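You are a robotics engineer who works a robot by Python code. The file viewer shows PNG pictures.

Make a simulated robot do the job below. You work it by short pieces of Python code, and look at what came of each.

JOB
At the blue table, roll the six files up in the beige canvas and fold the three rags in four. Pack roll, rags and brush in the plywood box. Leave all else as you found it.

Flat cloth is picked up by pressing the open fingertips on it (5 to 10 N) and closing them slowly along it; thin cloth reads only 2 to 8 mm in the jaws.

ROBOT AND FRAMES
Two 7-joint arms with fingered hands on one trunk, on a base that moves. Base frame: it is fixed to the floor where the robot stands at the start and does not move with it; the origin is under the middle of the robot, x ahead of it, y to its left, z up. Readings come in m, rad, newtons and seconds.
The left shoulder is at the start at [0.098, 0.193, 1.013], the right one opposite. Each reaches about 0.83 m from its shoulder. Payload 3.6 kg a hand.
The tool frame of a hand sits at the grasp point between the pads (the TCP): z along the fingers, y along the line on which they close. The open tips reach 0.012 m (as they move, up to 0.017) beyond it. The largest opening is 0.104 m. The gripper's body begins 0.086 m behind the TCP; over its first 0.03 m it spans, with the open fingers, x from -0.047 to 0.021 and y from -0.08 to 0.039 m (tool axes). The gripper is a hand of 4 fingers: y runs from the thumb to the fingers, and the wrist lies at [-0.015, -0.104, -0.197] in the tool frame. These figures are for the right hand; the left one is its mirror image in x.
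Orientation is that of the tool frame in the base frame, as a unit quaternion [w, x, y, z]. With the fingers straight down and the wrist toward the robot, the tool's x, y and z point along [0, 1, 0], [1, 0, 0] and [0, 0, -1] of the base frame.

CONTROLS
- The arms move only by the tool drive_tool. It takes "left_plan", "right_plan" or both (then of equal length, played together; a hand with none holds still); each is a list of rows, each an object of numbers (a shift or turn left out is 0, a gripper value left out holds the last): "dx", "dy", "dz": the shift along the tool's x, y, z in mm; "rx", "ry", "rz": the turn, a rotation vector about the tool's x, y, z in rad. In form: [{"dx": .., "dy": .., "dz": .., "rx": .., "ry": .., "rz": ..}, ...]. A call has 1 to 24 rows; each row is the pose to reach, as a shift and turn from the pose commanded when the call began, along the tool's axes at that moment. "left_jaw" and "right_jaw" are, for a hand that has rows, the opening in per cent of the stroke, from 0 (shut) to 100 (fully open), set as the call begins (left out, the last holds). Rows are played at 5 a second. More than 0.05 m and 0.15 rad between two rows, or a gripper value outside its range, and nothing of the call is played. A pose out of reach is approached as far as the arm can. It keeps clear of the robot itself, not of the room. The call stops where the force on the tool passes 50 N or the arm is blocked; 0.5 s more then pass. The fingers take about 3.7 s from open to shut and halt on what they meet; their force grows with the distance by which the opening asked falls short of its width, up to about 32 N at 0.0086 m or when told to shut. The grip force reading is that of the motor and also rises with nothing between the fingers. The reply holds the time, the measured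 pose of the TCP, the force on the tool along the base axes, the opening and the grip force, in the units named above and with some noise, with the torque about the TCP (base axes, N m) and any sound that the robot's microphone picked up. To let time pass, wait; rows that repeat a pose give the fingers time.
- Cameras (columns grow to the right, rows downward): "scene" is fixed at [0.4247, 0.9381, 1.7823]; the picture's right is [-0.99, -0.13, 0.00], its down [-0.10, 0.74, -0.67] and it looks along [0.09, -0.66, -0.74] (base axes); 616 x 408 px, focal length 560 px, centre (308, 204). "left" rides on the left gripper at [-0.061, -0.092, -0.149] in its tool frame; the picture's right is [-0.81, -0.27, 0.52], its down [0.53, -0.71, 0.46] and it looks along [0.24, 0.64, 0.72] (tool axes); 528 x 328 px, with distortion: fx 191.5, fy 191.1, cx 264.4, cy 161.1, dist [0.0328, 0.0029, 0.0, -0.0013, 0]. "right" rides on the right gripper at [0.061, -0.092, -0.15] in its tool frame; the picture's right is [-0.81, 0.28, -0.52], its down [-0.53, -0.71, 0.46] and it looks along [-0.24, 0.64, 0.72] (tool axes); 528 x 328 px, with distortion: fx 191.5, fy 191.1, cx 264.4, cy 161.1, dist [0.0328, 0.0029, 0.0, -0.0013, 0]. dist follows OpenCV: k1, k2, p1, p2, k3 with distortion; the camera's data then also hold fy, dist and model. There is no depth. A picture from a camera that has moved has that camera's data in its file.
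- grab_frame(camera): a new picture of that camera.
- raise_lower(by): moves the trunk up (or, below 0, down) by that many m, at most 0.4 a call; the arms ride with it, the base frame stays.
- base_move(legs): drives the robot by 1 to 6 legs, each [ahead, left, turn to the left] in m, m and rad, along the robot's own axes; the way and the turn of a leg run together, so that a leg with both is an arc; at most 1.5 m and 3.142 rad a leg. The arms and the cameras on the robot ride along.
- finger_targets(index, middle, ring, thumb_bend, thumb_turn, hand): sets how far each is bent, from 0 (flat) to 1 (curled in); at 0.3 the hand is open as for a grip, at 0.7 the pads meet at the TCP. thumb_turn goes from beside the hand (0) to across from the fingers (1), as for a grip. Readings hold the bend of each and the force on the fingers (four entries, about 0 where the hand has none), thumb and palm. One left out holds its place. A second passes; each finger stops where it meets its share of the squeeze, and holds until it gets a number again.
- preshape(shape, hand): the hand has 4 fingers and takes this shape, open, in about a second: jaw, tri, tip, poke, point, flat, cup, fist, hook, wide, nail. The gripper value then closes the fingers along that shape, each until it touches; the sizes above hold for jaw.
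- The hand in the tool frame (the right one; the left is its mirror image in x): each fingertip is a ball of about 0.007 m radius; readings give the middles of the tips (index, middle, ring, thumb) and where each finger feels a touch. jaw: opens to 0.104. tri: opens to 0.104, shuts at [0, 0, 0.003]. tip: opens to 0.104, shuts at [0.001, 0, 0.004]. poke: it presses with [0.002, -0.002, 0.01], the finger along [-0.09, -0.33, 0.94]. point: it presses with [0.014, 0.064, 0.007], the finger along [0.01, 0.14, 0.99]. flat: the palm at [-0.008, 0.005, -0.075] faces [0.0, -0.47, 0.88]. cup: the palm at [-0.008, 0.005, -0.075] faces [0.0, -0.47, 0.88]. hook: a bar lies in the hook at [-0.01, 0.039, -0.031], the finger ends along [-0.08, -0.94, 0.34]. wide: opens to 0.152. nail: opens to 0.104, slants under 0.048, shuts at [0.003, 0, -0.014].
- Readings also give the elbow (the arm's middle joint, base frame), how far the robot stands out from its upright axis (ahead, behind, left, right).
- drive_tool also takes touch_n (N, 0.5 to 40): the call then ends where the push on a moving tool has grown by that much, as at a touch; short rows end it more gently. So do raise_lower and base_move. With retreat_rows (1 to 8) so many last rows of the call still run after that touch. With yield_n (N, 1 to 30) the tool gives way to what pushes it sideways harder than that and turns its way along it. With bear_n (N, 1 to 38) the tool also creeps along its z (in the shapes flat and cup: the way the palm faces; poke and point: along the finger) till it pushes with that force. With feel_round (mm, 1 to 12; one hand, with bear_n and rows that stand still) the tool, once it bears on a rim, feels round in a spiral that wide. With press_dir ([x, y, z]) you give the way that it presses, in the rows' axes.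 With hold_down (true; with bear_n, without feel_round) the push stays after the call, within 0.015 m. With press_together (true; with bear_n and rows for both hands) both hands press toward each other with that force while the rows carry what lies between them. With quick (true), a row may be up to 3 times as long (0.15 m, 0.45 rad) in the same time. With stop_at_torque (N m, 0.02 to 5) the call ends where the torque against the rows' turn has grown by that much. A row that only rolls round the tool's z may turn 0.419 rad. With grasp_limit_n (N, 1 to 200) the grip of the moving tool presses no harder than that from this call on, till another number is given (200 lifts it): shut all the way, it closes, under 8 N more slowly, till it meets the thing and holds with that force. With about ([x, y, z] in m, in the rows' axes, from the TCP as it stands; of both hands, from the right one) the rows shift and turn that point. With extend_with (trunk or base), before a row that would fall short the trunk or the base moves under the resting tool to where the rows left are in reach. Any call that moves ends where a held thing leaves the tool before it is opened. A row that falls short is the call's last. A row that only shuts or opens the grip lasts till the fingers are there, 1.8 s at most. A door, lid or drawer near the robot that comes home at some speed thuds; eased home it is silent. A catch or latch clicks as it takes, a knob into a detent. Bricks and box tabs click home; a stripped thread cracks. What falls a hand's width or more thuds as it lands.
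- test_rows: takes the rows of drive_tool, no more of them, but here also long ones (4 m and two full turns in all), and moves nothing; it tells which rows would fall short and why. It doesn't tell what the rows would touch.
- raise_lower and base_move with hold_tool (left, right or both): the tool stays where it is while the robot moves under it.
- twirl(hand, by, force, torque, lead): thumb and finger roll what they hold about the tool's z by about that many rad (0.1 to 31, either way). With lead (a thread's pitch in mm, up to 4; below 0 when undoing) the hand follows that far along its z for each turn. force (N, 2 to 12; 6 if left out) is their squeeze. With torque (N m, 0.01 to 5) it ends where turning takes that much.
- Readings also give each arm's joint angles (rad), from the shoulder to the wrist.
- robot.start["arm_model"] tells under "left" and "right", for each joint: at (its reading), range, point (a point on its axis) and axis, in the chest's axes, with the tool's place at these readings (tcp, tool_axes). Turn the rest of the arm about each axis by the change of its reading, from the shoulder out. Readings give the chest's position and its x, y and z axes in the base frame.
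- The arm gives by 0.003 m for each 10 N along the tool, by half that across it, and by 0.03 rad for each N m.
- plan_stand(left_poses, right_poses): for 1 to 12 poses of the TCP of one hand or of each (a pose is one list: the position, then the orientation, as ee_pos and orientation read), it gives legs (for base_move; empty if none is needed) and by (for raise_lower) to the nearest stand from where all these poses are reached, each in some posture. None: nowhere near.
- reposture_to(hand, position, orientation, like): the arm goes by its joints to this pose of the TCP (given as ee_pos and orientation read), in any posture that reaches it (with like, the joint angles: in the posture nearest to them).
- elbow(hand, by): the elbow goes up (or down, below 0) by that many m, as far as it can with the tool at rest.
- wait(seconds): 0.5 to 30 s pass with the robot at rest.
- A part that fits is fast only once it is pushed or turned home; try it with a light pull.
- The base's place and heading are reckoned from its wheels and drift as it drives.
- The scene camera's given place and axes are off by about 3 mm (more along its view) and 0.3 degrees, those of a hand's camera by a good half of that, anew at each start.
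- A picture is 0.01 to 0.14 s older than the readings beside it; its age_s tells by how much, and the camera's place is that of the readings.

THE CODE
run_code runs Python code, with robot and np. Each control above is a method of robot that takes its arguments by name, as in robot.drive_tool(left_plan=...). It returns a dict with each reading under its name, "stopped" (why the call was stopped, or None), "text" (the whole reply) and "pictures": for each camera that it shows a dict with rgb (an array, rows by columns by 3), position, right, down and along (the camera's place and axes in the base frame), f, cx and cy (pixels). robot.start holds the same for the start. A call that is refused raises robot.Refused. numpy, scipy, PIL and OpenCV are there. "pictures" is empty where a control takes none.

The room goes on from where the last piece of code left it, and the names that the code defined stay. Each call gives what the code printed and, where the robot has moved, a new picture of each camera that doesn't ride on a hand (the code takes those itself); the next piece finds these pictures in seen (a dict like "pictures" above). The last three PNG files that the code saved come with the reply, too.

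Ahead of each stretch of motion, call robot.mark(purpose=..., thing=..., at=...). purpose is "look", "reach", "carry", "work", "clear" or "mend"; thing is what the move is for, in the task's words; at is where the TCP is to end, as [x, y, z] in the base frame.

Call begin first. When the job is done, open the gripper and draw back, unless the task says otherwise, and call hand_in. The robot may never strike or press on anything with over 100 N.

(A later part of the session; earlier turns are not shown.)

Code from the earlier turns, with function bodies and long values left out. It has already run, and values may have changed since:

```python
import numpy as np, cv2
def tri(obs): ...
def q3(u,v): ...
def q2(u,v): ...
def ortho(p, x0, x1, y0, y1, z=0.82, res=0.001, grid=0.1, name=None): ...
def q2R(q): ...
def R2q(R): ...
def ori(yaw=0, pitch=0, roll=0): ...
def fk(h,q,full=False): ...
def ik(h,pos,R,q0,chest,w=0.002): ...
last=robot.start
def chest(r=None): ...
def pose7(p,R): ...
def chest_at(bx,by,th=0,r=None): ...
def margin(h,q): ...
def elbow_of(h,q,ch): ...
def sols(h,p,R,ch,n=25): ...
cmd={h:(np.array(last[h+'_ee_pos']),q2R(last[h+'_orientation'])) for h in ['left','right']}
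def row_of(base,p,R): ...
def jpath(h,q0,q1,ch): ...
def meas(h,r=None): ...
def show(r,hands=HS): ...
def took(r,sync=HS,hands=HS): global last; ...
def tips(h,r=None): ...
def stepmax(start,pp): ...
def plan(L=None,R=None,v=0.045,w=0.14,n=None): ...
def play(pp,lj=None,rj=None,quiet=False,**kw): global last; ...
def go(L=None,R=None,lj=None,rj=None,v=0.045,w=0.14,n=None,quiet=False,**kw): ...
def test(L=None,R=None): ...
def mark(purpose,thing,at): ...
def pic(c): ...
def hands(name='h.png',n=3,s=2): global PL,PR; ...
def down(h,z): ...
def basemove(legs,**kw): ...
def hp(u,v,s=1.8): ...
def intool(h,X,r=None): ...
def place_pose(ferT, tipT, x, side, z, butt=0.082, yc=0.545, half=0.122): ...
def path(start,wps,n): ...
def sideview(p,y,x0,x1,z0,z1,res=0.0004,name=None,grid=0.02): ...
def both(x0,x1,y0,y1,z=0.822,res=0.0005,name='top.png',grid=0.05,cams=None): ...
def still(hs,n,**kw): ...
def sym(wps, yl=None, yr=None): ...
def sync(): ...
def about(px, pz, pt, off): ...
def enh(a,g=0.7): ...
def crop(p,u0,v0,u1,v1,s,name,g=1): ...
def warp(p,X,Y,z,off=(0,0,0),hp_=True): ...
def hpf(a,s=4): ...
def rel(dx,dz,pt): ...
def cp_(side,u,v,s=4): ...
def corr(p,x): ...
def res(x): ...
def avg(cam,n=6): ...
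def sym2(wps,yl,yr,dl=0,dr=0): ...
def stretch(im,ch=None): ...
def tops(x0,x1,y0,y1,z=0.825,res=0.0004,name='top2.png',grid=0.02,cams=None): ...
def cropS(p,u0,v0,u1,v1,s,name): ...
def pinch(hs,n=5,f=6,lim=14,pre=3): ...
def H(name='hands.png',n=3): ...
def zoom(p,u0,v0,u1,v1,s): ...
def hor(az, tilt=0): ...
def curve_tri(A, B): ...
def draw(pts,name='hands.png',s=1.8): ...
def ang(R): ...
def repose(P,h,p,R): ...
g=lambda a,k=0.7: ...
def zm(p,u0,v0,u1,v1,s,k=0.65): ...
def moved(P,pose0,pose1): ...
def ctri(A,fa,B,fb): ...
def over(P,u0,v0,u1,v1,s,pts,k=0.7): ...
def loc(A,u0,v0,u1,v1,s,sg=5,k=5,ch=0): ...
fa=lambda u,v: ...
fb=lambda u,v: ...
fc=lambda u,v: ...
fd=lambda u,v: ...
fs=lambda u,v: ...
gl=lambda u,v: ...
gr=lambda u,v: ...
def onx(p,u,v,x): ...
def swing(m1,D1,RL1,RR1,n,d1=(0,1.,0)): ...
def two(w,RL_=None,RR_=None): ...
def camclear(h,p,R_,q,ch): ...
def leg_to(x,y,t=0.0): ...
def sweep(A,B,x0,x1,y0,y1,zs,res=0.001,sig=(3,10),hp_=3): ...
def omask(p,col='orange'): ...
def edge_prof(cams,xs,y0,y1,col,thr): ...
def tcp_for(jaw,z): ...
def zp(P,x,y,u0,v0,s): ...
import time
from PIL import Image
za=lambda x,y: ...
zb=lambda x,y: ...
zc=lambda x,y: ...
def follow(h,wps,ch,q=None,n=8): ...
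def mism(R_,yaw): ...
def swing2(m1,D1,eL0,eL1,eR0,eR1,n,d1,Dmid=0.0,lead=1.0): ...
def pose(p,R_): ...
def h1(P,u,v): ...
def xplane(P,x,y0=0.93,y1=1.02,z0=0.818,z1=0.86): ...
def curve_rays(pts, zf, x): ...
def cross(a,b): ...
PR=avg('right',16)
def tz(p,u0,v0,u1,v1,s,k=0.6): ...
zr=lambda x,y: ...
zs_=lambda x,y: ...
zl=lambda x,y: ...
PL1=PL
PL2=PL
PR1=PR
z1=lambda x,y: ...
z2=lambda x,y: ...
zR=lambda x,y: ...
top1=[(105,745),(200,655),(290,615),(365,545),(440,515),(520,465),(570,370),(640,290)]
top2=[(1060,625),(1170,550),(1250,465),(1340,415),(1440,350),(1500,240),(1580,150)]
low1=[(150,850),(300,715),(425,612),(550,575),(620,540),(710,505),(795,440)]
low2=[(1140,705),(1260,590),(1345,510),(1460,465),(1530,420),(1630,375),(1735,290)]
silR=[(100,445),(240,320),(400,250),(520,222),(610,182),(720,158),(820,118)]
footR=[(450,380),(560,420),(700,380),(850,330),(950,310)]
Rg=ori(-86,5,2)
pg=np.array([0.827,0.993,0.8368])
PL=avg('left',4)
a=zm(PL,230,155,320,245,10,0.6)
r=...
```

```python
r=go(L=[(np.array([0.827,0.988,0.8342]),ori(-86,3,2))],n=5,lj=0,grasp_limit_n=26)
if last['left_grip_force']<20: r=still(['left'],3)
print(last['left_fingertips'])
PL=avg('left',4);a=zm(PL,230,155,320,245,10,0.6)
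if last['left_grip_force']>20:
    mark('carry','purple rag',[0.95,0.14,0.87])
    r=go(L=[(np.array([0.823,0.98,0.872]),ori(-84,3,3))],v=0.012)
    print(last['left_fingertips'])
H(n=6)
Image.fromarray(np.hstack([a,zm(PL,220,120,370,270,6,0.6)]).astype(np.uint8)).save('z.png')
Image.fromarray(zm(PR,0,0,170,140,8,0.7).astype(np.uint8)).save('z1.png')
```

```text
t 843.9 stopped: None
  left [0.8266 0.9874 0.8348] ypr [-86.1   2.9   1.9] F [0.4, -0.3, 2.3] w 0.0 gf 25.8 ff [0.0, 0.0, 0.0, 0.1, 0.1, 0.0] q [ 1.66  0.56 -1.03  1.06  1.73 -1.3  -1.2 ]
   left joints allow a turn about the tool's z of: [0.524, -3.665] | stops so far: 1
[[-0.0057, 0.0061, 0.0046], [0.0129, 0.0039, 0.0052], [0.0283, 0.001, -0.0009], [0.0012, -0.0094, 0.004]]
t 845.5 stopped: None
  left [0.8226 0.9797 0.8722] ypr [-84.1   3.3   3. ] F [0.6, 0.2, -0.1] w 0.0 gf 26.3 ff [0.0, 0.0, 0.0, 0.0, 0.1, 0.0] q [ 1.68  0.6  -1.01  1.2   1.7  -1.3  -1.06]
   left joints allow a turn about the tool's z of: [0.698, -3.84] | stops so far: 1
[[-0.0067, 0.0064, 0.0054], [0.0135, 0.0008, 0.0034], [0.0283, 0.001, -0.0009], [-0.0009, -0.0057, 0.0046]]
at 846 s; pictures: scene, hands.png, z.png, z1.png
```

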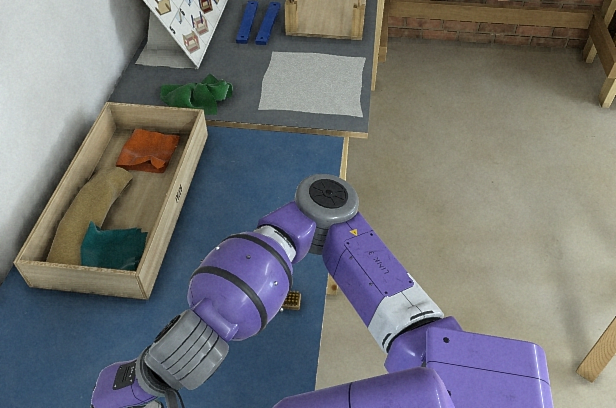

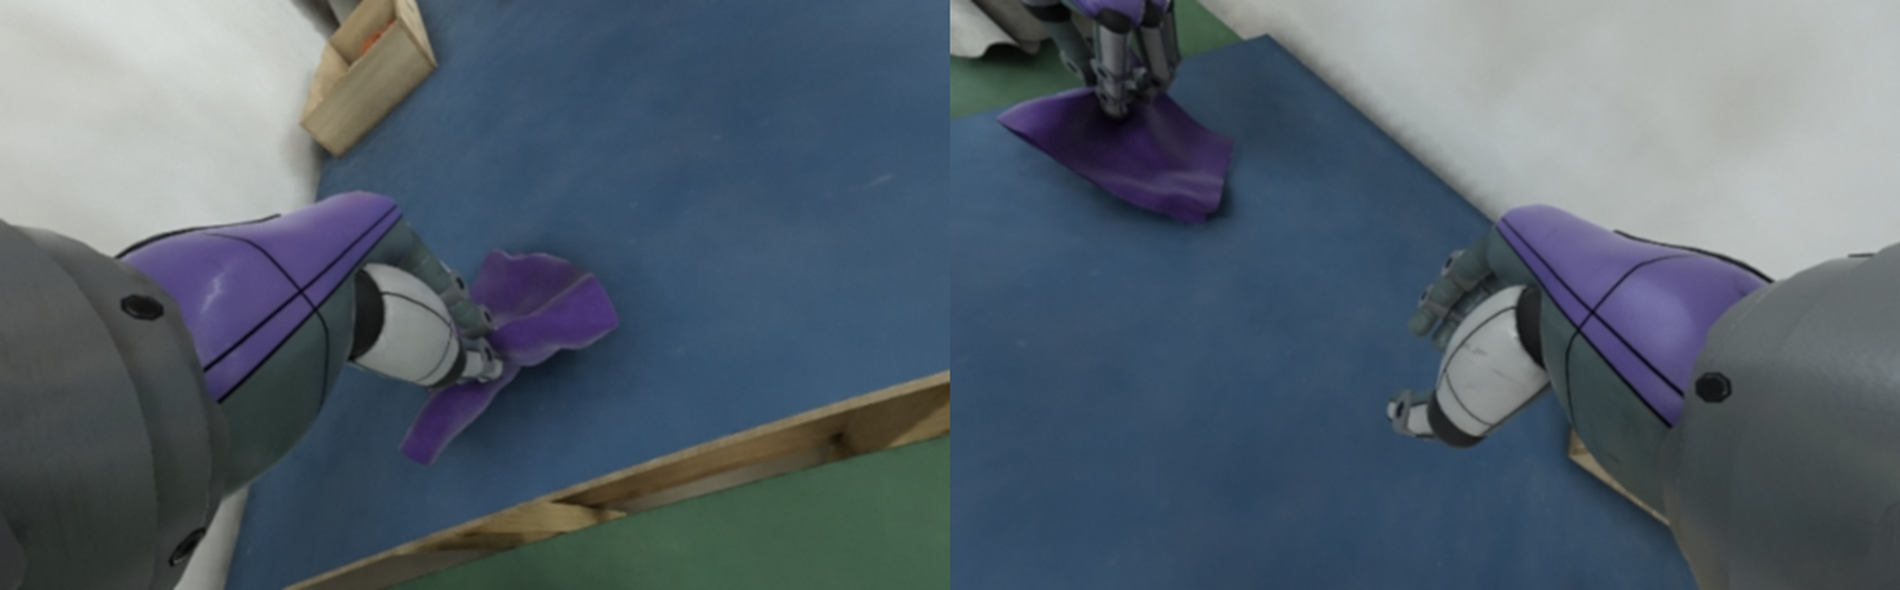

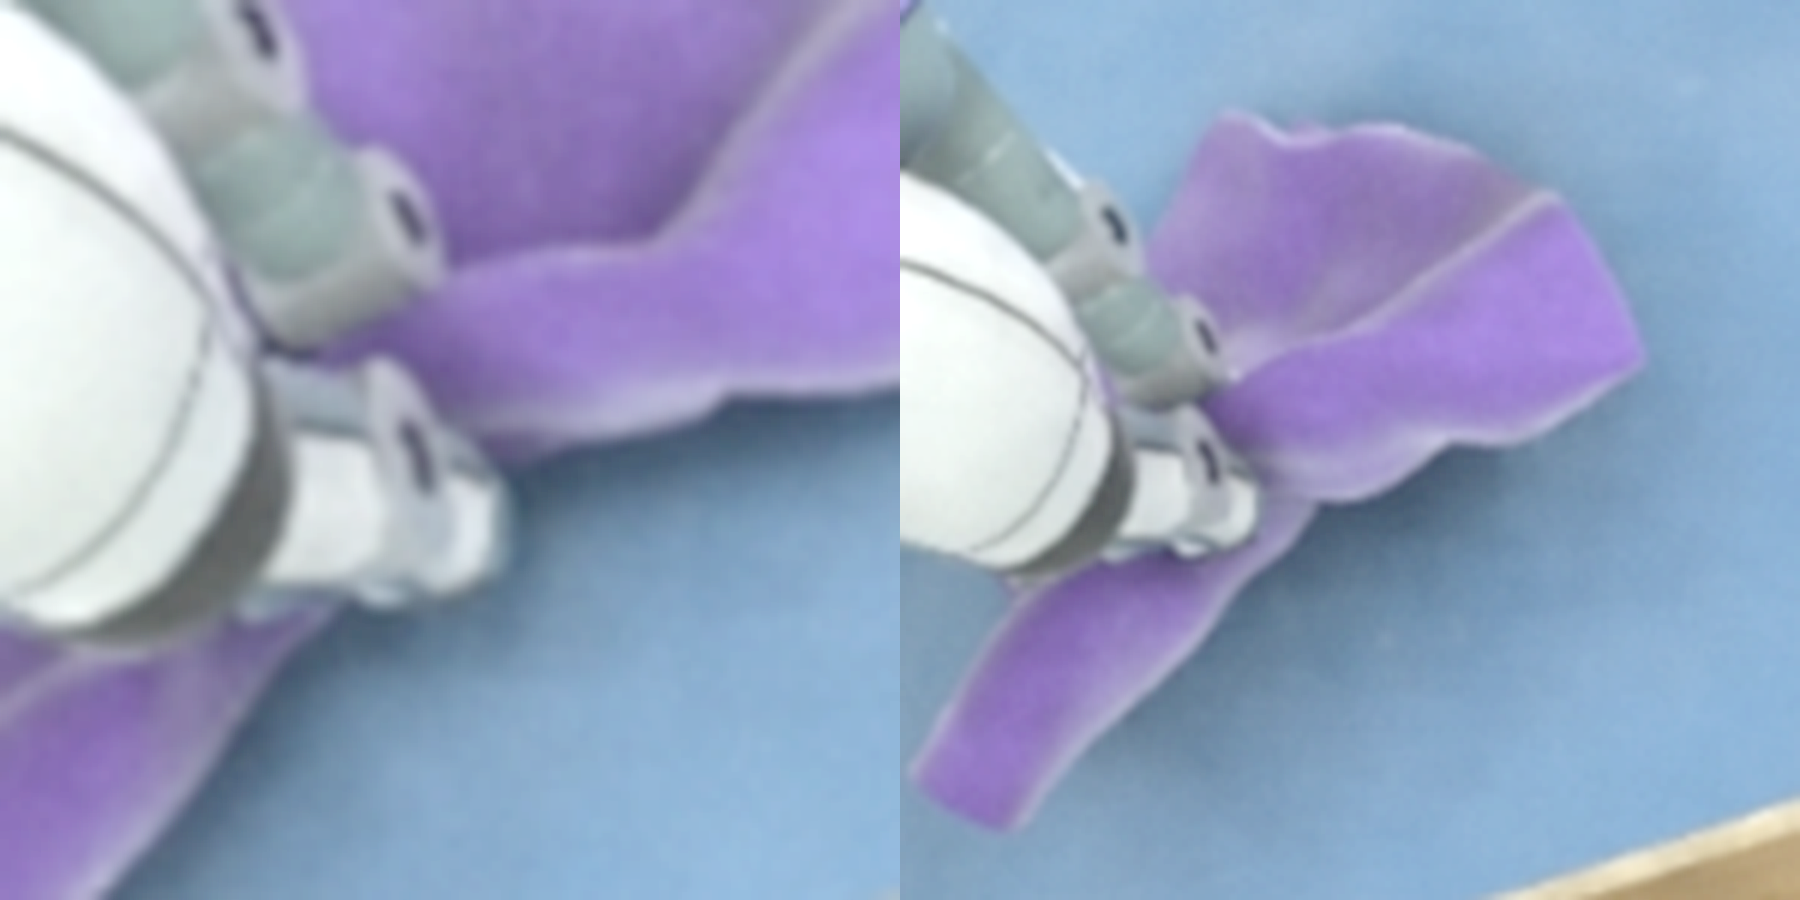

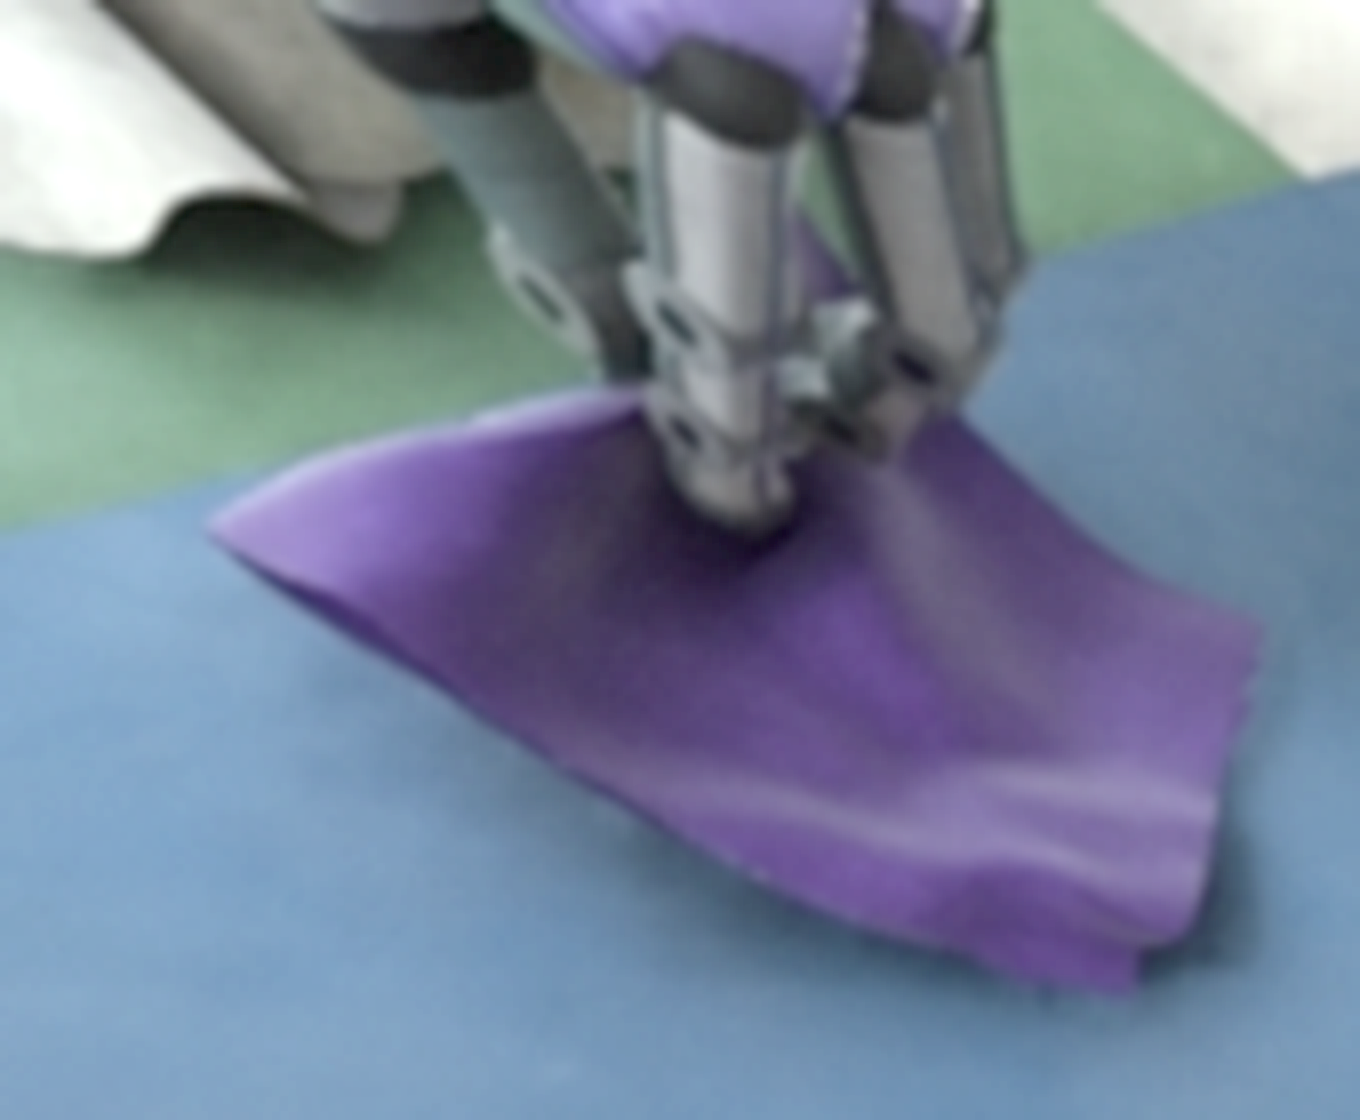

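```python
r=go(L=[((0.812,0.972,0.905),ori(-78,2,3)),((0.795,0.968,0.935),ori(-66,1,3))],v=0.014,w=0.08)
print(last['left_fingertips'])
time.sleep(1.5);H(n=6)
Image.fromarray(np.hstack([zm(PL,210,140,370,300,5.5,0.6),zm(PR,0,0,160,160,5.5,0.6)]).astype(np.uint8)).save('z.png')
```

```text
t 847.9 stopped: None
  left [0.7948 0.9671 0.9347] ypr [-66.1   1.1   3. ] F [0.3, -0.4, -0.2] w 0.0 gf 26.2 ff [0.1, 0.0, 0.1, 0.0, 0.1, 0.0] q [ 1.75  0.74 -1.05  1.59  1.53 -1.21 -0.44]
   left joints allow a turn about the tool's z of: [1.571, -3.491] | stops so far: 1
[[-0.0067, 0.0064, 0.0054], [0.0135, 0.0008, 0.0034], [0.0283, 0.001, -0.0009], [-0.0009, -0.0057, 0.0046]]
at 850 s; pictures: scene, hands.png, z.png
```

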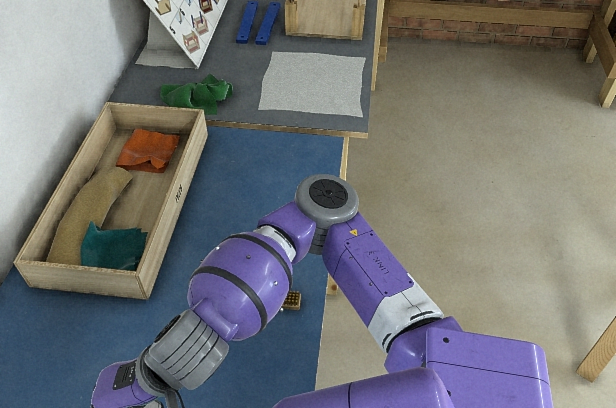

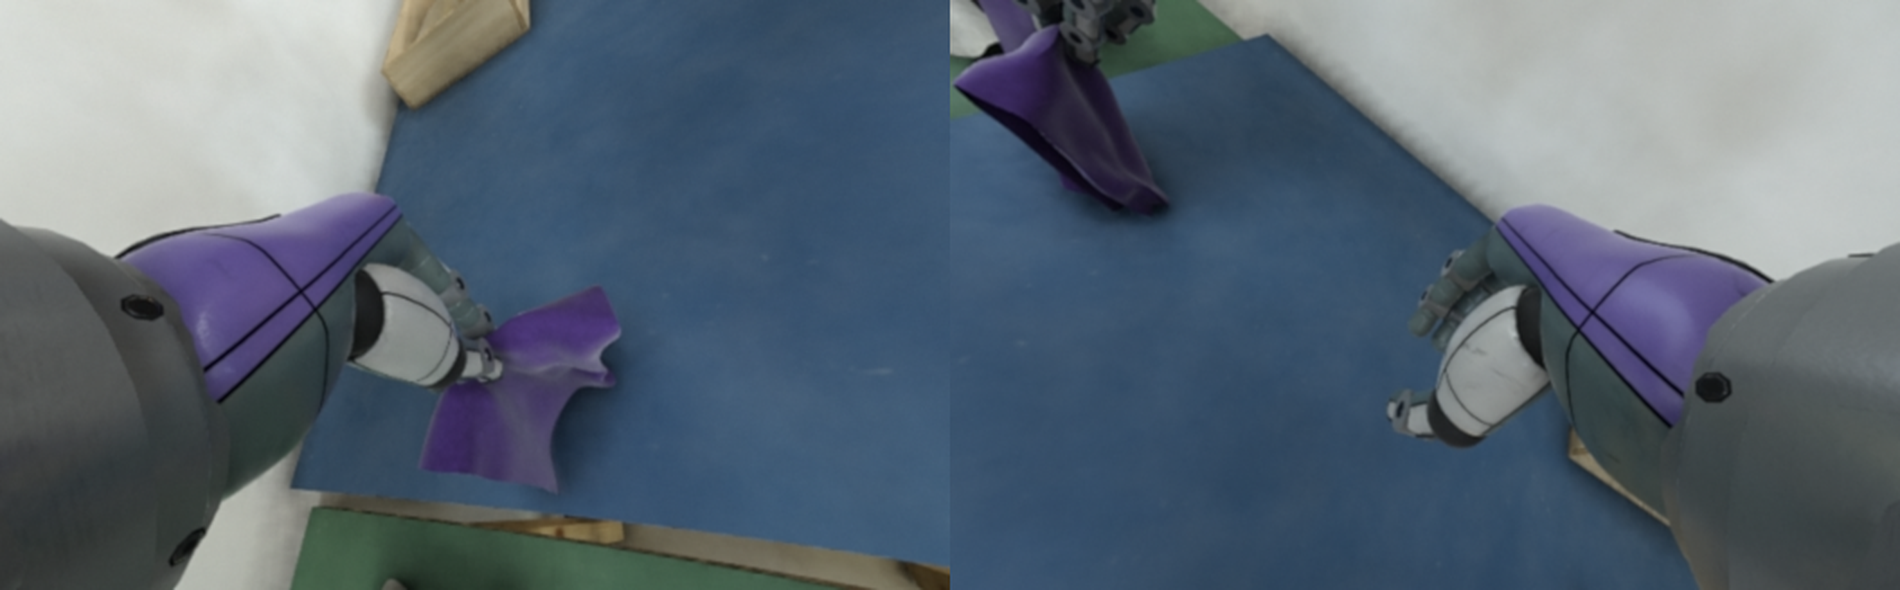

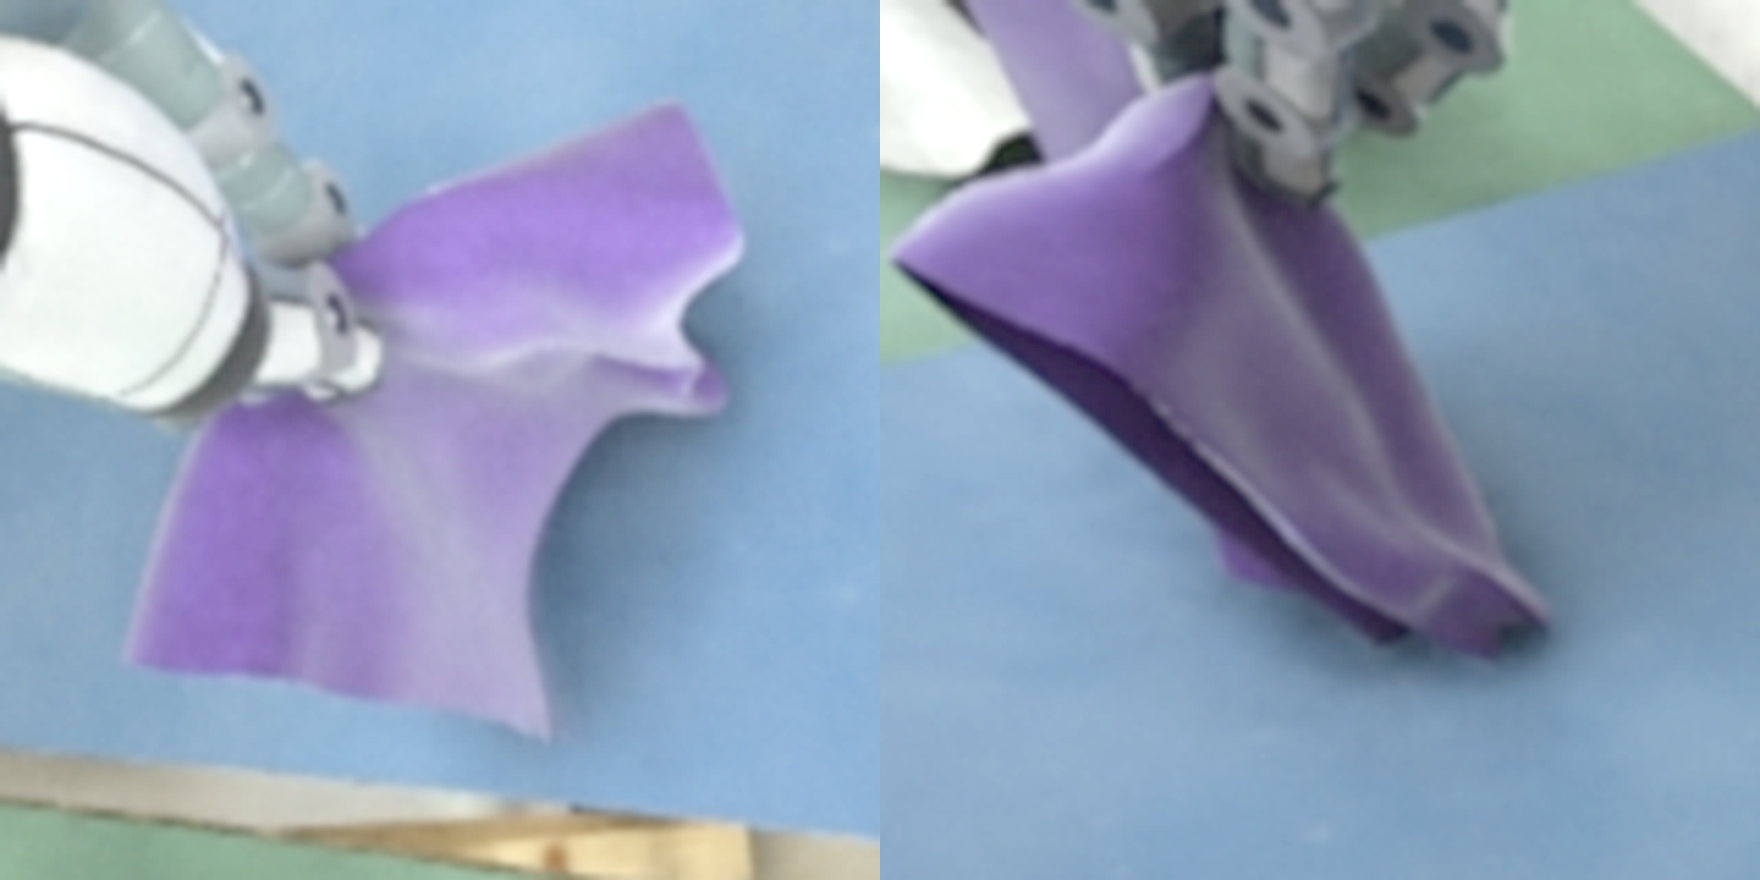

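```python
Lw=[((0.772,0.945,0.972),ori(-42,0,2)),((0.745,0.915,0.99),ori(0,0))]
test(L=Lw)
r=go(L=Lw,v=0.02,w=0.09,quiet=True)
basemove([leg_to(0.228,0.085)])
print(last['robot x, y, heading'],last['left_fingertips'])
time.sleep(2);H(n=8);S=avg('scene',10);Sx=dict(S);Sx['position']=np.array(S['position'])+[0.002,0.011,0]
Image.fromarray(np.hstack([zm(PL,210,165,370,315,6,0.5),zm(PR,0,0,150,200,4.5,0.6)]).astype(np.uint8)).save('z.png')
ims=[np.array(ortho(p,0.80,1.10,-0.04,0.32,z=z,res=0.0004,grid=0.02)) for p,z in ((PR,0.905),(PR,0.835))]
Image.fromarray(np.hstack(ims)).save('s0.png')
```

```text
every row is in reach
t 860.1 stopped: None
  left [0.7554 0.1506 0.99  ] ypr [-0.1  0.2  0.3] F [0.5, -0.8, -0.3] w 0.0 gf 26.3 ff [0.1, 0.0, 0.0, 0.1, 0.0, 0.0] q [ 1.92  0.58 -1.18  2.02  0.9  -1.74  1.24]
  right [ 0.7165 -0.0746  0.9901] ypr [ 4.6 -0.1 -0.1] F [0.7, 0.1, -0.8] w 0.0329 gf 0.1 ff [0.0, 0.0, 0.0, 0.0, 0.0, 0.0] q [ 2.17  1.02 -1.45  2.24  1.12 -1.42  1.15]
   stops so far: 1
[0.2268, 0.0874, -0.002] [[-0.0067, 0.0064, 0.0054], [0.0131, 0.001, 0.0045], [0.0283, 0.001, -0.0009], [-0.0003, -0.0056, 0.0039]]
at 861 s; pictures: scene, hands.png, z.png, s0.png
```

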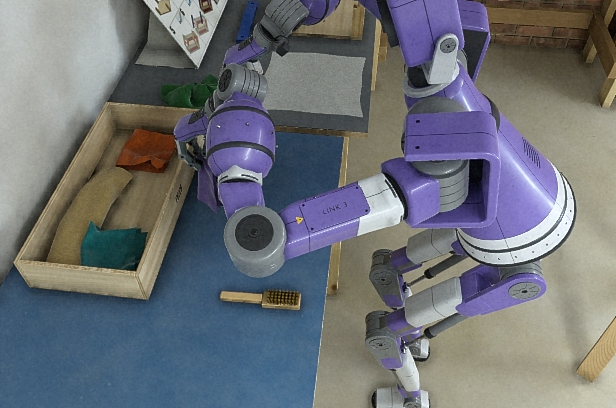

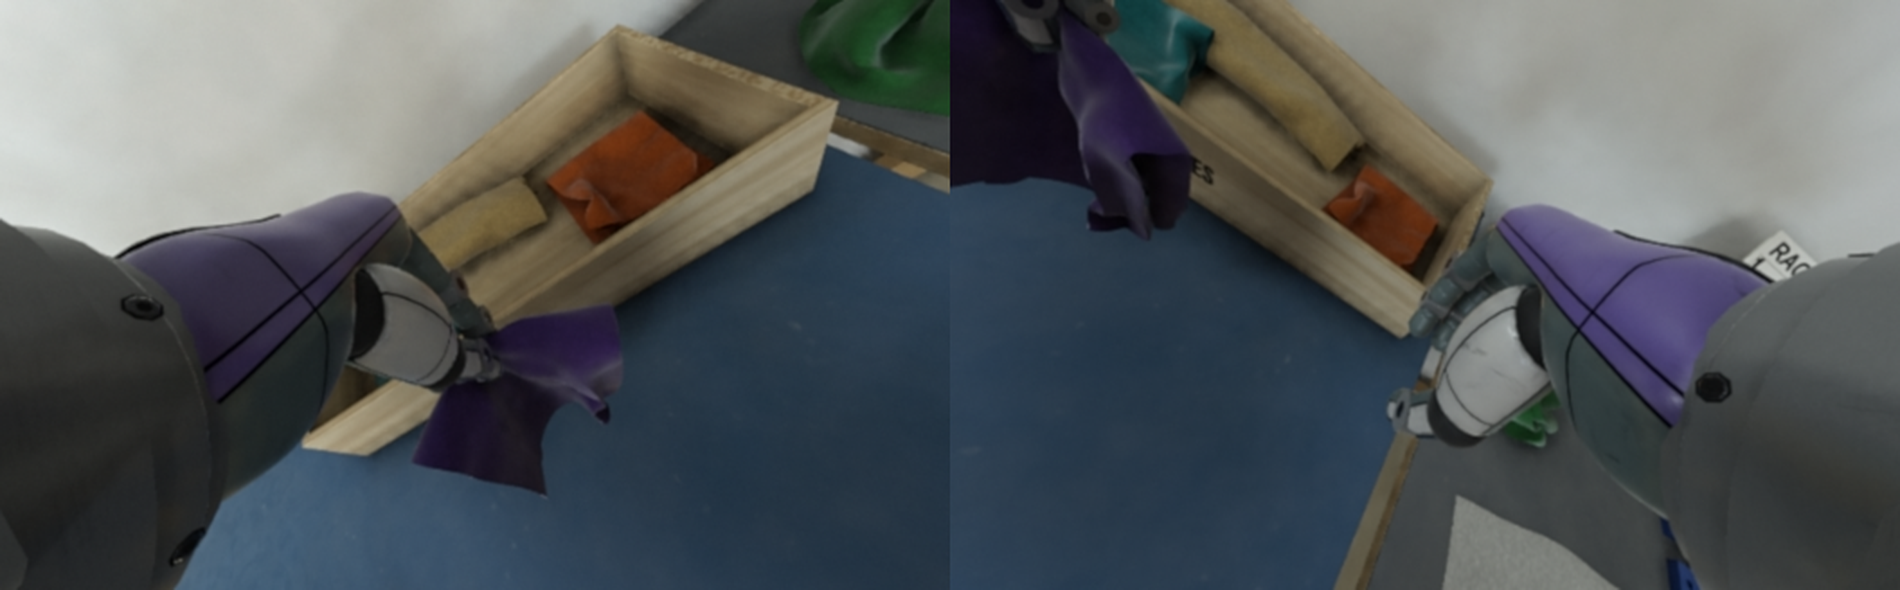

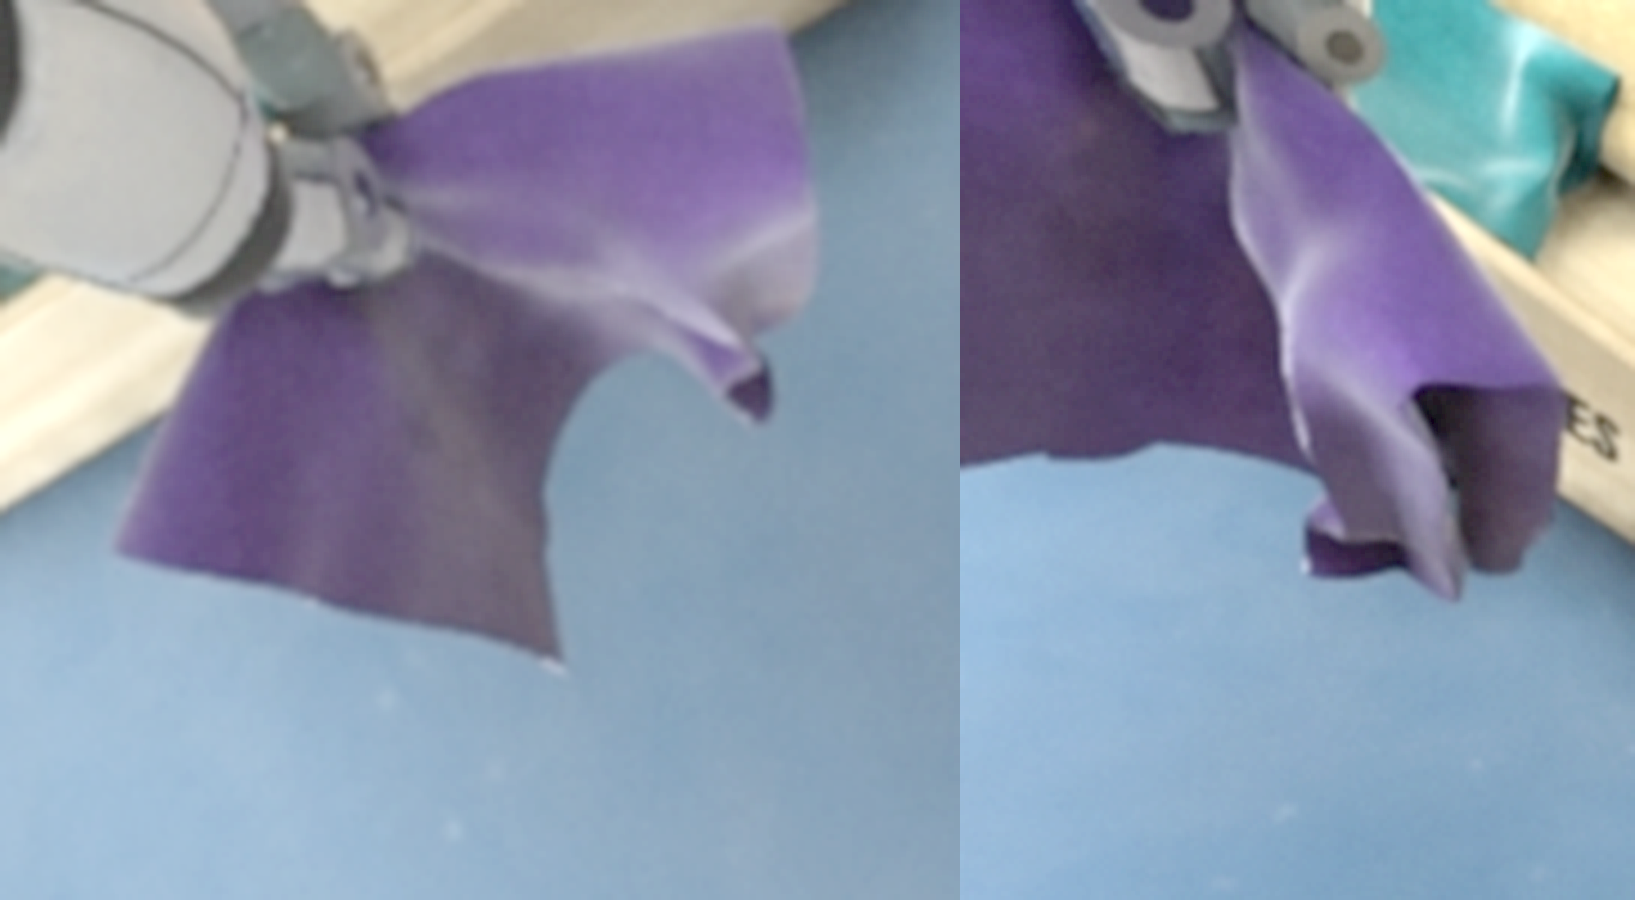

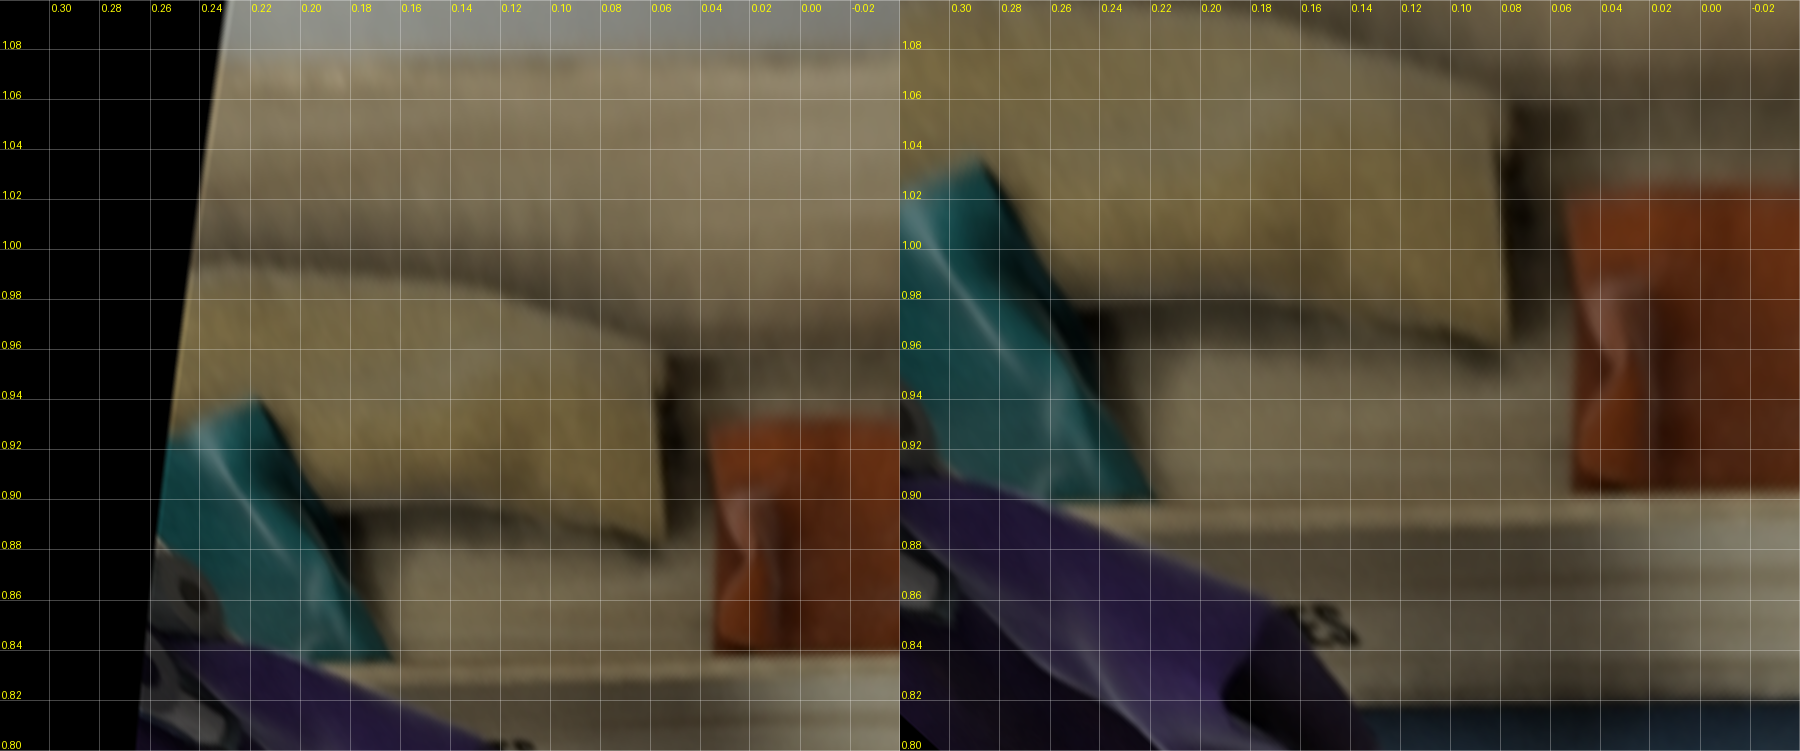

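```python
y=0.137
B=[((0.788,0.14,0.972),ori(-3,-2)),((0.822,y,0.95),ori(-4,-4)),((0.865,y,0.932),ori(-4,-8)),((0.897,y,0.910),ori(-4,-8))]
B2=[((0.93,y,0.890),ori(-4,-7)),((0.96,y,0.869),ori(-3,-4))]
test(L=B+B2)
mark('carry','purple rag',B2[-1][0])
r=go(L=B,v=0.016)
H(n=5)
Image.fromarray(np.hstack([zm(PL,190,148,370,328,5,0.5),zm(PR,70,10,210,150,6.43,0.6)[:900]]).astype(np.uint8)).save('z.png')
```

```text
every row is in reach
t 864.1 stopped: None
  left [0.8972 0.1381 0.91  ] ypr [-4.1 -7.9  0.1] F [0.6, -0.2, -0.2] w 0.0 gf 25.8 ff [0.1, 0.0, 0.0, 0.0, 0.0, 0.0] q [ 1.9   0.3  -1.23  1.16  0.93 -1.37  0.75]
   left joints allow a turn about the tool's z of: [1.047, -1.047] | stops so far: 1
at 864 s; pictures: scene, hands.png, z.png
```

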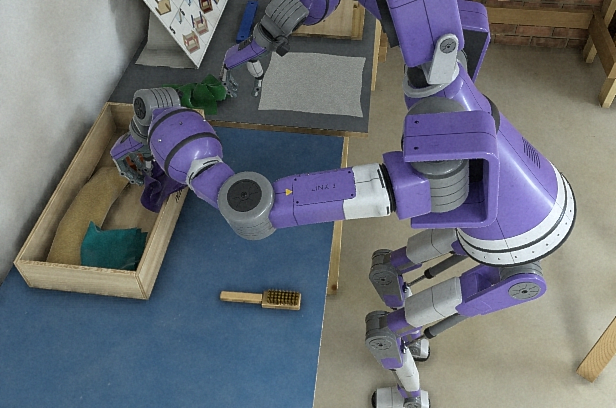

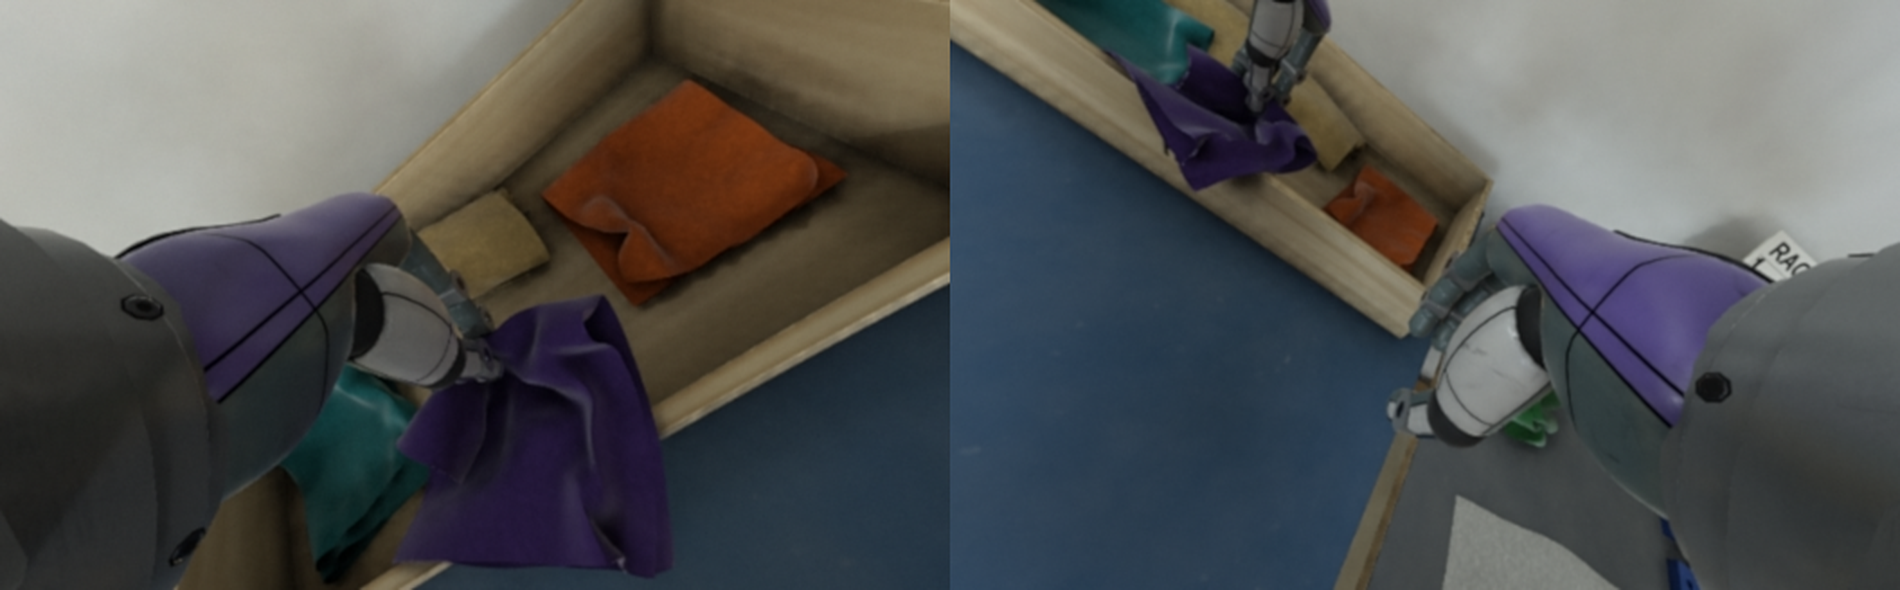

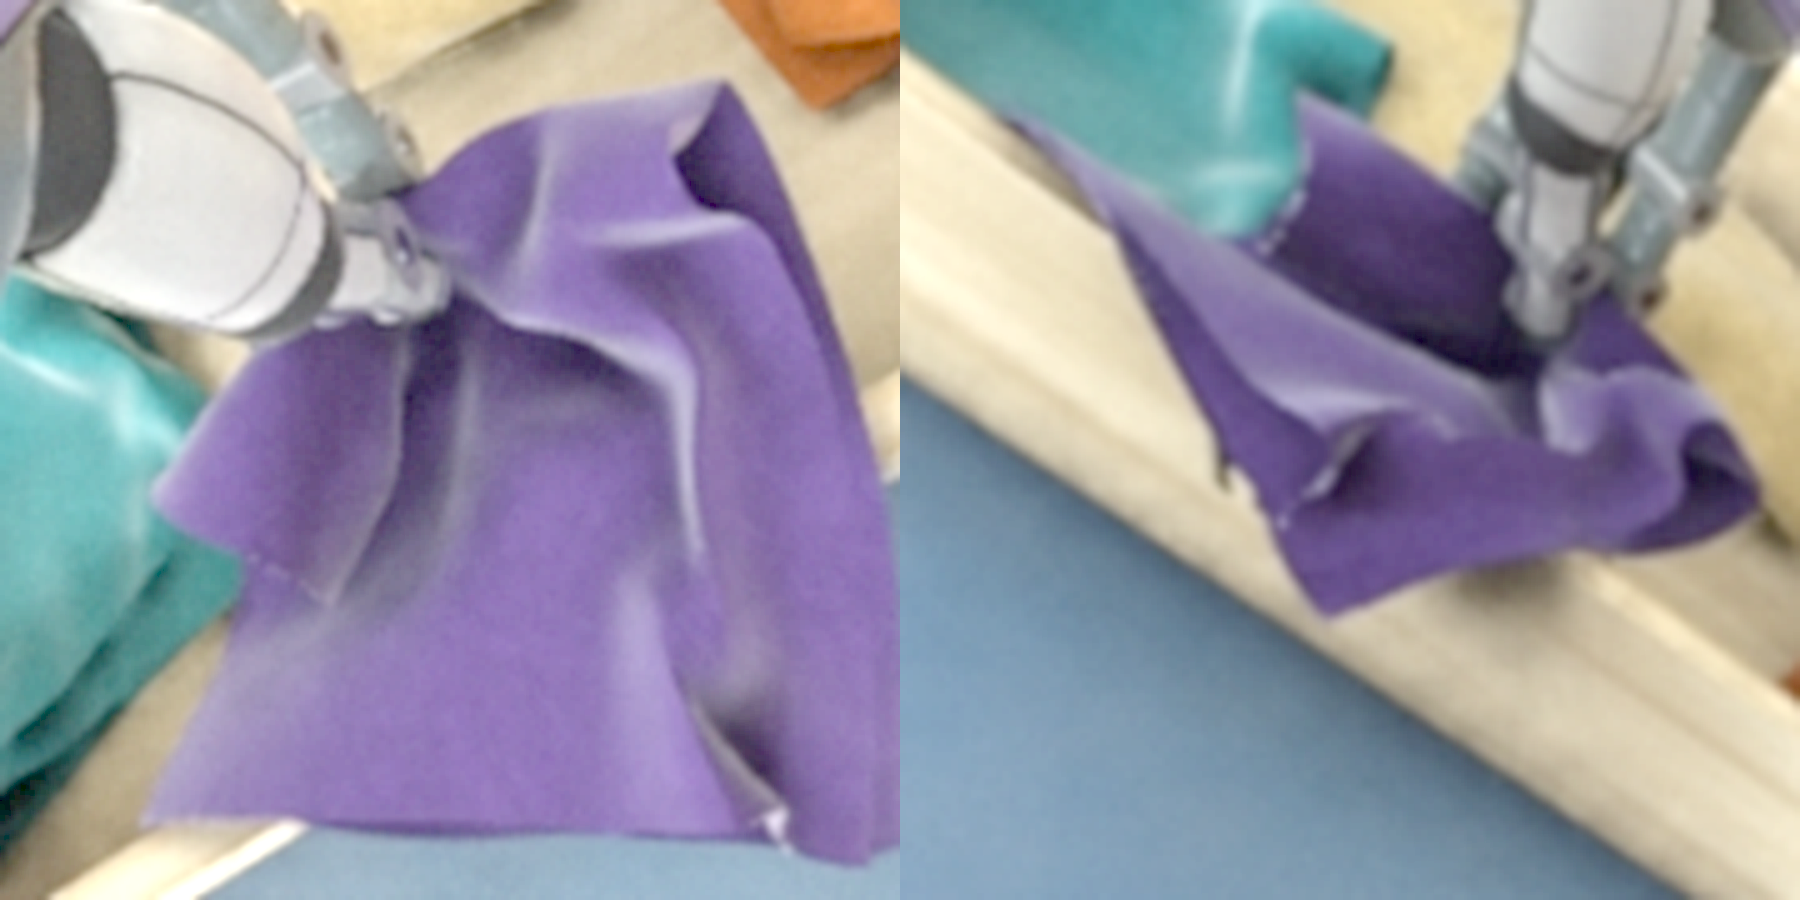

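```python
zl=lambda x,y: zp(PL,x,y,190,148,5); zr=lambda x,y: zp(PR,x-900,y,70,10,6.43)
for n_,a,b in [('+y free',zl(142,822),zr(1005,115)),('-y free',hp(658,577),zr(1328,617)),('+y fold',zl(152,495),zr(1298,92)),('-y fold',zl(725,82),zr(1758,495))]:
    print(n_,tri([a,b]))
```

```text
+y free (array([0.8365, 0.2211, 0.9065]), [0.0029, 0.0029])
-y free (array([0.7906, 0.1163, 0.8877]), [0.0045, 0.0045])
+y fold (array([0.8759, 0.19  , 0.926 ]), [0.0008, 0.0008])
-y fold (array([0.8861, 0.0713, 0.9081]), [0.0004, 0.0004])
at 864 s; pictures: none, as the robot has not moved
```

```python
y=0.134
B2=[((0.925,y,0.894),ori(7,-7)),((0.96,y,0.869),ori(11,-3))]
test(L=B2)
r=go(L=B2,v=0.012)
time.sleep(1.5);H(n=6);S=avg('scene',6)
Image.fromarray(np.hstack([zm(PL,190,148,370,328,5,0.5),zm(S,80,140,190,250,8.19,0.6)[:900]]).astype(np.uint8)).save('z.png')
```

```text
every row is in reach
t 866.8 stopped: None
  left [0.9595 0.1355 0.8695] ypr [11.1 -3.   0. ] F [0.8, -0.3, -0.3] w 0.0 gf 26.0 ff [0.1, 0.0, 0.0, 0.1, 0.1, 0.0] q [ 1.89  0.06 -1.26  0.7   0.76 -1.19  0.88]
   left joints allow a turn about the tool's z of: [0.698, -0.349] | stops so far: 1
at 867 s; pictures: scene, hands.png, z.png
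```

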